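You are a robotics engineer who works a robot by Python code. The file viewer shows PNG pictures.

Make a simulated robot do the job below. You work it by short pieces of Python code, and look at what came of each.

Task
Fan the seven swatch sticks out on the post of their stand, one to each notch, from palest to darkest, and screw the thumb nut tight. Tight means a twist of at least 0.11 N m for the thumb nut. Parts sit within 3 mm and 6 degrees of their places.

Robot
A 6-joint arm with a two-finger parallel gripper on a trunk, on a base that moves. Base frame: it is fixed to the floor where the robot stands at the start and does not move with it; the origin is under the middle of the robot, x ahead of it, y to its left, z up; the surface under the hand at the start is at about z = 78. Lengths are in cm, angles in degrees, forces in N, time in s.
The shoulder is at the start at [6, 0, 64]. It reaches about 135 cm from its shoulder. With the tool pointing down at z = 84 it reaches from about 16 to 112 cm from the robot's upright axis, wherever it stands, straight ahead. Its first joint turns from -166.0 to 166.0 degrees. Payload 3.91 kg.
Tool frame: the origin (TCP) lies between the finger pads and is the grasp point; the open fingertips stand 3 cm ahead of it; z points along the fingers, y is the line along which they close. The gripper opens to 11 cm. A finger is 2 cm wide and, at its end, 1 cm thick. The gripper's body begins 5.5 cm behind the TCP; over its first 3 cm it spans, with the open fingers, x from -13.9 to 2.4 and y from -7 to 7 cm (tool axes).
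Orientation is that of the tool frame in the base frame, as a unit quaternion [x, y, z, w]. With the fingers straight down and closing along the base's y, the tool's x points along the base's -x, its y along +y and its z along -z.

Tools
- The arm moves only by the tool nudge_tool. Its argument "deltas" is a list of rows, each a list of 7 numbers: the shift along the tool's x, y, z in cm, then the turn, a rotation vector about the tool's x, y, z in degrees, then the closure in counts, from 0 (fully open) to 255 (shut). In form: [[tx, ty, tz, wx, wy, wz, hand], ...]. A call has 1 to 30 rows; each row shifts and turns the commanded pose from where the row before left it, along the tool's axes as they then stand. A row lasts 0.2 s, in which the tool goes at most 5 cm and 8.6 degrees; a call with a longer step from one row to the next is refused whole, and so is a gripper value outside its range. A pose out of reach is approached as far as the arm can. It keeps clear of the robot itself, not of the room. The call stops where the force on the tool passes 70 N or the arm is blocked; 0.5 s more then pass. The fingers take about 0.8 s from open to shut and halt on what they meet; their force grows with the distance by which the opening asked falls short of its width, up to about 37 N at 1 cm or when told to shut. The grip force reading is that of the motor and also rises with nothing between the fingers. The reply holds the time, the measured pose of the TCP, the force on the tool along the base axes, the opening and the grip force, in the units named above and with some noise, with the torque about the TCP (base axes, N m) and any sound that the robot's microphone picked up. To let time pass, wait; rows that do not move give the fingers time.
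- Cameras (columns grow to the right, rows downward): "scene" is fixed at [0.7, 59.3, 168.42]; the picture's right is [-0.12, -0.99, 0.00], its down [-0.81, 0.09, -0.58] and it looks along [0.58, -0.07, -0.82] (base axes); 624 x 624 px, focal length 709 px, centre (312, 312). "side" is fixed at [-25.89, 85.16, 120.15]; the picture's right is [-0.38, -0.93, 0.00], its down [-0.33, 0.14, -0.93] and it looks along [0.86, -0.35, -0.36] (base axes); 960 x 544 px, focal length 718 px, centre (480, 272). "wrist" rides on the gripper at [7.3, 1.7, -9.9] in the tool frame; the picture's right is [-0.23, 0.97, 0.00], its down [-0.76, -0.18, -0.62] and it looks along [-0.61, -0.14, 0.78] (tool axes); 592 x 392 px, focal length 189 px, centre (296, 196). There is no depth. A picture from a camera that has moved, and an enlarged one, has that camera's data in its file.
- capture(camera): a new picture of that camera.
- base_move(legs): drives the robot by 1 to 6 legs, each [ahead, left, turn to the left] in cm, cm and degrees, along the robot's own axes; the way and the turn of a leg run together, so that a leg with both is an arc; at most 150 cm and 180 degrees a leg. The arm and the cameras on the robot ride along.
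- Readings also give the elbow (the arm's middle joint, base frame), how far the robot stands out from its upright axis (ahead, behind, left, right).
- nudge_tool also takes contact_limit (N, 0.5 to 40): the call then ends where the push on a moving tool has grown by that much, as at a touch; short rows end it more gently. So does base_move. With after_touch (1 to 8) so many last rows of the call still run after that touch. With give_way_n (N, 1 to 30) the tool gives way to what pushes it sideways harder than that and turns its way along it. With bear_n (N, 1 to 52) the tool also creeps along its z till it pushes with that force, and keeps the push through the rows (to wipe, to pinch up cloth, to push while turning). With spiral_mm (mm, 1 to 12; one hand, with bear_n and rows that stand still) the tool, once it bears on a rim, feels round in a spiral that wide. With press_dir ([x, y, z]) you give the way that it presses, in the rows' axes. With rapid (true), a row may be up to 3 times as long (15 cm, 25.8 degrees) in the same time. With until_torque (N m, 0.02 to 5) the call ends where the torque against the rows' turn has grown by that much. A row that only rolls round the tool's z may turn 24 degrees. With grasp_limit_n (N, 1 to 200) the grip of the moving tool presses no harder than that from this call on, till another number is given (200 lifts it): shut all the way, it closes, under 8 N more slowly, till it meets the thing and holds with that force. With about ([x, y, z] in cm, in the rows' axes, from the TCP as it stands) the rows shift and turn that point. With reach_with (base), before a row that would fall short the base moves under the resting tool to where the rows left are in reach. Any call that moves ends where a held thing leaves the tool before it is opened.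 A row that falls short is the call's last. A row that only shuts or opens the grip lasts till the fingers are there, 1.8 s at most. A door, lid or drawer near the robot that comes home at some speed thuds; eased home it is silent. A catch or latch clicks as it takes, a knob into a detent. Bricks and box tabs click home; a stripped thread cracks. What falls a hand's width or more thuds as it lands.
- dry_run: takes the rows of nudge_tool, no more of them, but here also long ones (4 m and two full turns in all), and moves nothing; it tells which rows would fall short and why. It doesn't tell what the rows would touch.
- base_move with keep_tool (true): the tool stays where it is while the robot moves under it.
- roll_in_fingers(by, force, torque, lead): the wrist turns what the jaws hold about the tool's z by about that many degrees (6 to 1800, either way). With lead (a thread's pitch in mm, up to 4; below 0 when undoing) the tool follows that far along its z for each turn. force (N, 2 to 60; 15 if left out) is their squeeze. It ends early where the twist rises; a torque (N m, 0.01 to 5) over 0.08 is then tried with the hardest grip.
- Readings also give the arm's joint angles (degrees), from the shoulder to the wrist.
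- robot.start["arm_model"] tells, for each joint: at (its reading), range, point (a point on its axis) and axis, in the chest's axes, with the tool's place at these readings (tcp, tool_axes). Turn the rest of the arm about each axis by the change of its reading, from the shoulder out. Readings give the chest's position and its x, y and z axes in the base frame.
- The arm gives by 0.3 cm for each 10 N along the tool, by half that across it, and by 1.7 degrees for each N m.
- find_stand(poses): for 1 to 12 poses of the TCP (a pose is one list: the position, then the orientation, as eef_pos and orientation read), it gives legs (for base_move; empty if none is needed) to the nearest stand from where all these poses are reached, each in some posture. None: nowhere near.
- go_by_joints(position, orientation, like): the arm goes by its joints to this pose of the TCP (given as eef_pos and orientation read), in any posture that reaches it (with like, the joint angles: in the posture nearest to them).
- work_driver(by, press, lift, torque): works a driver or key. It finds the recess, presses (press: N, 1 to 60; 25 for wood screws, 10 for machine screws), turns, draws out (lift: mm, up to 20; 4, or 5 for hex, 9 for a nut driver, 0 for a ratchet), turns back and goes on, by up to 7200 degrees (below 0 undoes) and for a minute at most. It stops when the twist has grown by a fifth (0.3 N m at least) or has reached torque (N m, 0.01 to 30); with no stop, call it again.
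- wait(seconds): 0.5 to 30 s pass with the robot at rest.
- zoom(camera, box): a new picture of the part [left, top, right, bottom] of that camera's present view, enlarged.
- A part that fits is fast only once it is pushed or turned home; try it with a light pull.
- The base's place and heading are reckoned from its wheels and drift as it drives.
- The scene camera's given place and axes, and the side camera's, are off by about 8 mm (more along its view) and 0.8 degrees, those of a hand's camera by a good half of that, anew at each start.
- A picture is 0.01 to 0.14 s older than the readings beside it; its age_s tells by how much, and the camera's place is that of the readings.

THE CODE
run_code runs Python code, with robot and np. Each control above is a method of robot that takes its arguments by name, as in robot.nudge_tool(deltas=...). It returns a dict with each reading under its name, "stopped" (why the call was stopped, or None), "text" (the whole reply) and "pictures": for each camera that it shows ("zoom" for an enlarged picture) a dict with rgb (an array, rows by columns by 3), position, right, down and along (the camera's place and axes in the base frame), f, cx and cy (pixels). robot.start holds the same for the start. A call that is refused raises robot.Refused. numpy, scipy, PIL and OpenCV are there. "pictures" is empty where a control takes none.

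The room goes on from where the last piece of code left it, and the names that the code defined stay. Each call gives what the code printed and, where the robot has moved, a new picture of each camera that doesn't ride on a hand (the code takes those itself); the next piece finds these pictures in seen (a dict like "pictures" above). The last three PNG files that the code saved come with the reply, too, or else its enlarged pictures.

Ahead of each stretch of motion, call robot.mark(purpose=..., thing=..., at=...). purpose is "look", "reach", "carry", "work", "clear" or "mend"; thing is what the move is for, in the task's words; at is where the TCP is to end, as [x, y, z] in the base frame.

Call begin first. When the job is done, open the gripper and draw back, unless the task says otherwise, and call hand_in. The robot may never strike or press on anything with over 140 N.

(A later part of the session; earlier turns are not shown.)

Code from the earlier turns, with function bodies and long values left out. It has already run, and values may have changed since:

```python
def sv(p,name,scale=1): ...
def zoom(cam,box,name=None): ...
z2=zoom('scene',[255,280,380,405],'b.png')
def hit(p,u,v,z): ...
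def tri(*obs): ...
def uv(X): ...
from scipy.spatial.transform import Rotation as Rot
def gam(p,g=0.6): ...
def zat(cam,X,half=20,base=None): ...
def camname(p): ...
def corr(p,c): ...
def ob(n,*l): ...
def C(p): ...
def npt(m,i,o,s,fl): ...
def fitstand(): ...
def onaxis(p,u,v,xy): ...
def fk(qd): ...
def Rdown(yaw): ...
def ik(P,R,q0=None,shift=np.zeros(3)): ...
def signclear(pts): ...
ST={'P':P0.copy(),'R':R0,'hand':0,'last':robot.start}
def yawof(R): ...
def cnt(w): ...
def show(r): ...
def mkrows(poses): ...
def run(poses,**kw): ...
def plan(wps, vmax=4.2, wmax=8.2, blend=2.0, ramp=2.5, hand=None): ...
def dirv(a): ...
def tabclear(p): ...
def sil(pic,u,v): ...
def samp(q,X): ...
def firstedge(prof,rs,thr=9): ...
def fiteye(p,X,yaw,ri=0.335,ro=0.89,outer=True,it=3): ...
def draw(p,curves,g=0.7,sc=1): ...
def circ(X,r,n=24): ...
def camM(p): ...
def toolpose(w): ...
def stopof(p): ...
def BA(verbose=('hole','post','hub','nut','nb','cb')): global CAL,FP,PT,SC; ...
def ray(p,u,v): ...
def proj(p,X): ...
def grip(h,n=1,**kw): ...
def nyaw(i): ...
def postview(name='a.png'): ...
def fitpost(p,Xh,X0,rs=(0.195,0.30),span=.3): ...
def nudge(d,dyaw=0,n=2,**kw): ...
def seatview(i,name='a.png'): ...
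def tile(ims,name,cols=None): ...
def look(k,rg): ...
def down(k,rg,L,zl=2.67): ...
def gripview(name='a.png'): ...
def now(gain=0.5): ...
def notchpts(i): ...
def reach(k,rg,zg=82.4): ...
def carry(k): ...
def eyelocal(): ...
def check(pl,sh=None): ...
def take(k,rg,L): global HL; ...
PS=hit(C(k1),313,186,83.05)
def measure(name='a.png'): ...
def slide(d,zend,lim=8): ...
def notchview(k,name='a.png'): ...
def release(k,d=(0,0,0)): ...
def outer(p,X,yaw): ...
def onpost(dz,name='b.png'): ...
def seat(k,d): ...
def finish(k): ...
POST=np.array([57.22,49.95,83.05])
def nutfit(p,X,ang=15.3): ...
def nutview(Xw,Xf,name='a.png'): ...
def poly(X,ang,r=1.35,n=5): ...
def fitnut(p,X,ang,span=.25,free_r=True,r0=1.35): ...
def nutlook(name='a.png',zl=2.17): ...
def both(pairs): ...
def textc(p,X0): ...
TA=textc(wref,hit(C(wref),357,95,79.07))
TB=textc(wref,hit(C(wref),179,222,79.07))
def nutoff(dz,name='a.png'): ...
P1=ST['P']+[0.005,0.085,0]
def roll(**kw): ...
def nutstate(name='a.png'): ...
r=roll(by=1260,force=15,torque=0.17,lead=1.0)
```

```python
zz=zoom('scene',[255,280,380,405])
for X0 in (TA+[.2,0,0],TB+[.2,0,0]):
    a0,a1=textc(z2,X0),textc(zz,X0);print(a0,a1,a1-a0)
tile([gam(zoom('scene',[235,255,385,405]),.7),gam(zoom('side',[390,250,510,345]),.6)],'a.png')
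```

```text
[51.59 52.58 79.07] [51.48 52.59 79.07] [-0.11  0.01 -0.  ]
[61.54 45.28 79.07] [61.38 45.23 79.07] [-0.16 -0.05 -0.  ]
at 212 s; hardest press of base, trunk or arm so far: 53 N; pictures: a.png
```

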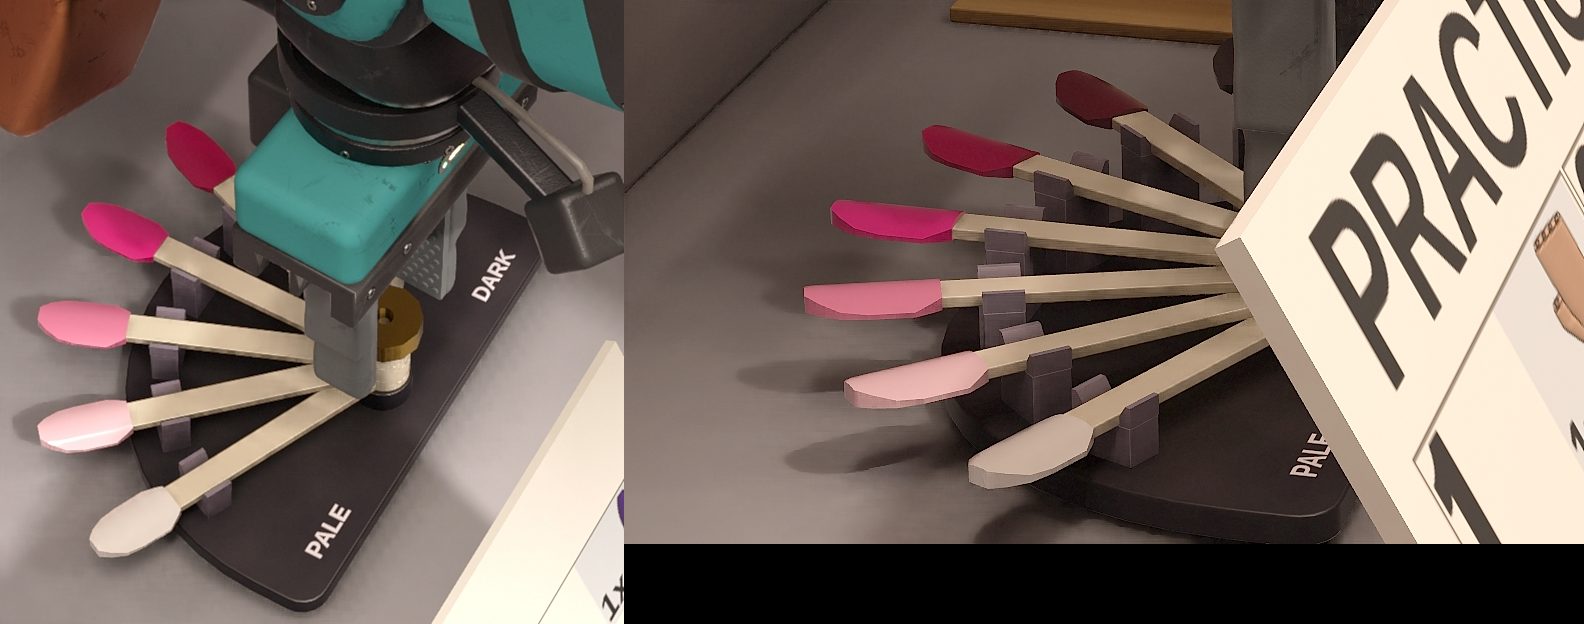

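```python
P1=ST['P'];y=yawof(ST['R'])
pl=plan([[P1[0],P1[1],91,y],[61,44,102,y,0]],blend=4,vmax=3.0,ramp=2.5)
check(pl)
robot.mark(purpose='clear',thing='thumb nut',at=[61,44,102])
r=run(pl);print(r['text'])
f1=zoom('scene',[235,255,385,405]);f2=zoom('side',[390,250,510,345])
ideal=np.concatenate([[notchpts(k)[0]+[-.13,-.02,.31]+notchpts(k)[1]*r_+notchpts(k)[2]*s_*.45 for r_ in np.arange(3,9.1,.5) for s_ in (1,-1)] for k in range(7)])
tile([draw(f1,[(ideal,'lime')],.7),draw(f2,[(ideal,'lime')],.6)],'a.png')
now();sv({'rgb':gam(zat('wrist',POST+[2,3,-2],70,C(ST['w'])),.7)},'b.png',2)
```

```text
rows 9 clear [13.3  25.8   9.8  15.6   7.31 22.41  6.81]
t 214.6 pos [61.16, 43.84, 102.02] yaw 229.29 tilt [0.16 0.2 ] F [-0.3, 0.3, 0.4] T [-0.01, 0.01, 0.02] w 10.97 0.2 stop None | cmd [ 61.  44. 102.] 229.18
t: 214.6
eef_pos: [61.16, 43.84, 102.02]
orientation: [-0.417, 0.909, 0.001, 0.002]
force: [-0.3, 0.3, 0.4]
torque: [-0.01, 0.01, 0.02]
gripper_width: 10.97
grip_force: 0.2
joint angles: [-30.5, 3.0, 0.0, 92.1, 0.1, 84.5, -18.7]
elbow: [13.45, 15.68, 122.67]
joints allow a turn about the tool's z of: [190.0, -150.0]
robot x, y, heading: [0.95, 11.65, -0.3]
stands out: [70.6, 30.5, 46.7, 30.5]
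chest position: [7.03, 11.78, 63.88]
chest axes: [[1.0, 0.0012, -0.003], [-0.0012, 1.0, -0.0012], [0.003, 0.0012, 1.0]]
hardest press of base, trunk or arm so far: 53 N
stops so far: 1
  cam [ 61.25  43.72 102.08] yaw 229.32 est [ 61.1   43.9  102.02]
at 215 s; hardest press of base, trunk or arm so far: 53 N; pictures: scene, side, a.png, b.png
```

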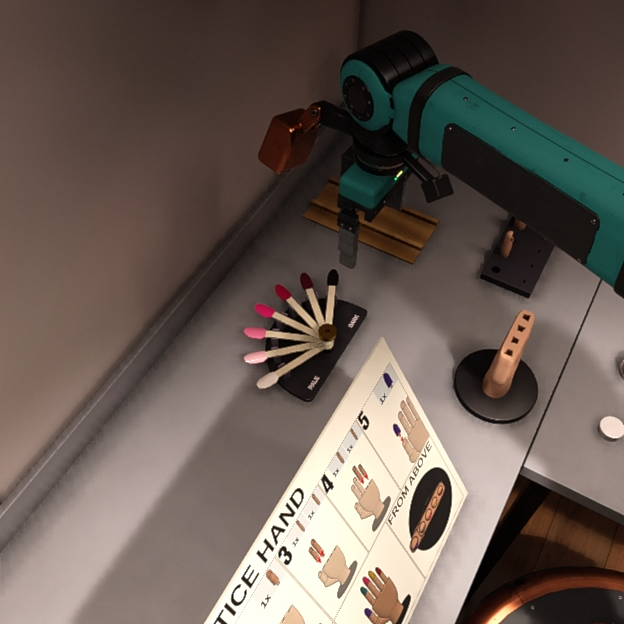

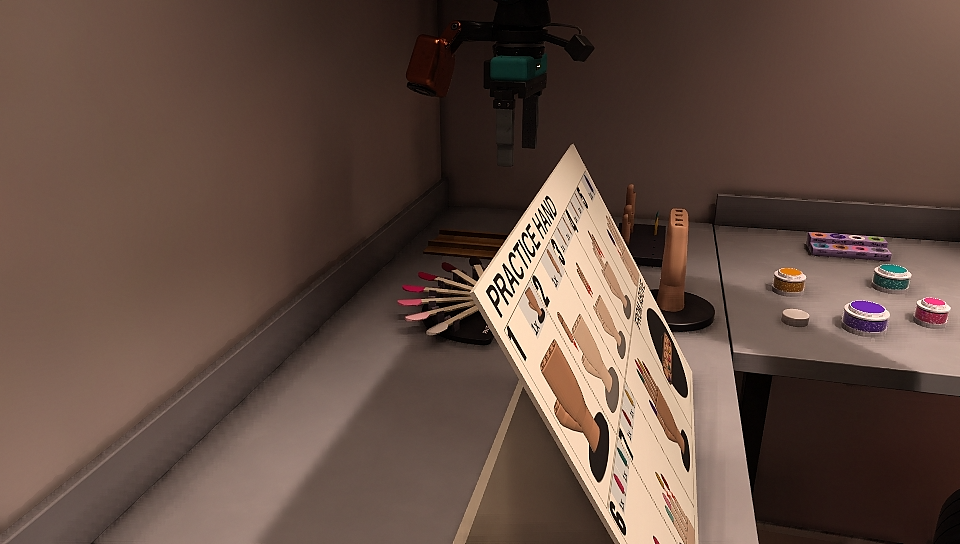

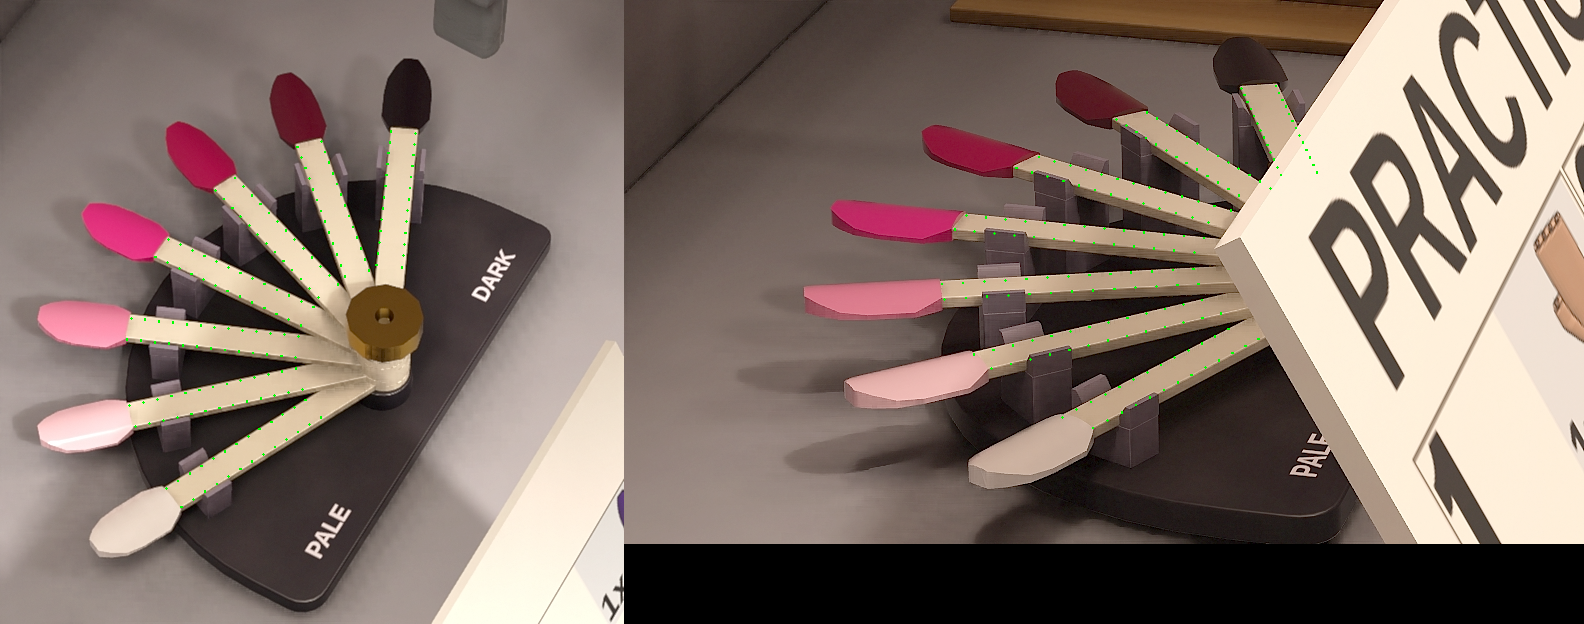

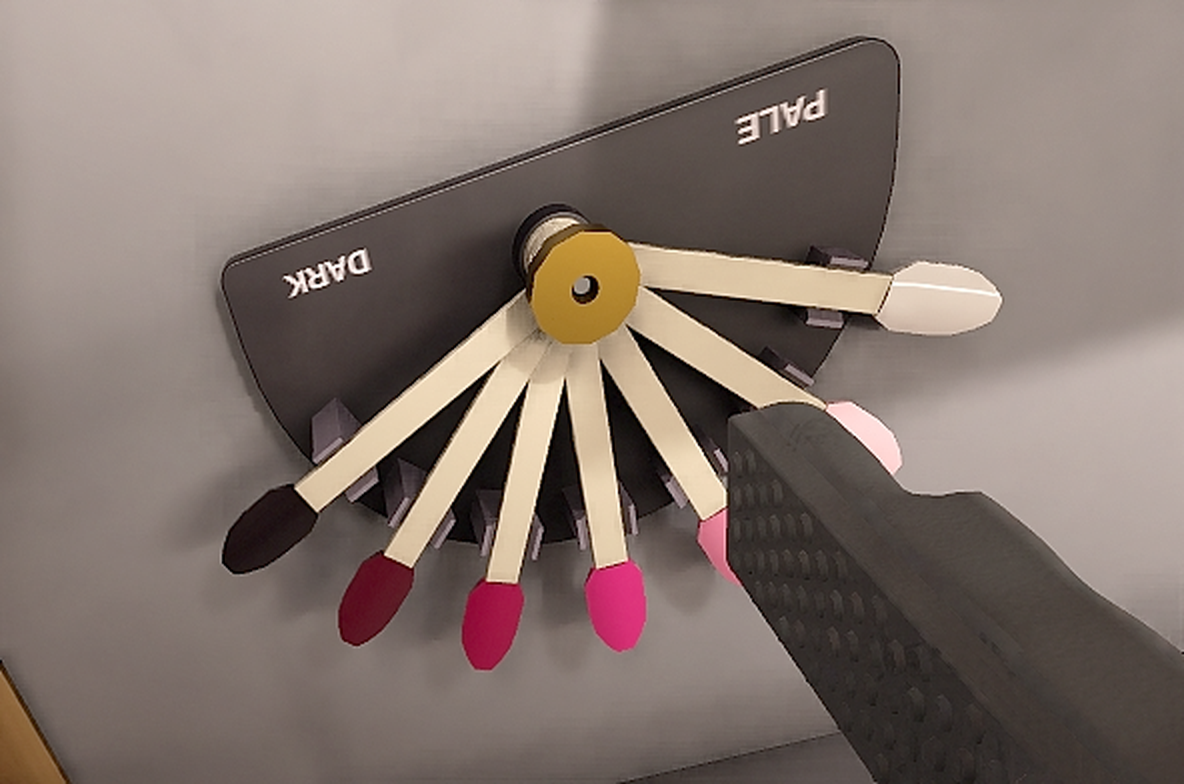

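Request:
hand_in()

```text
Handed in.
```

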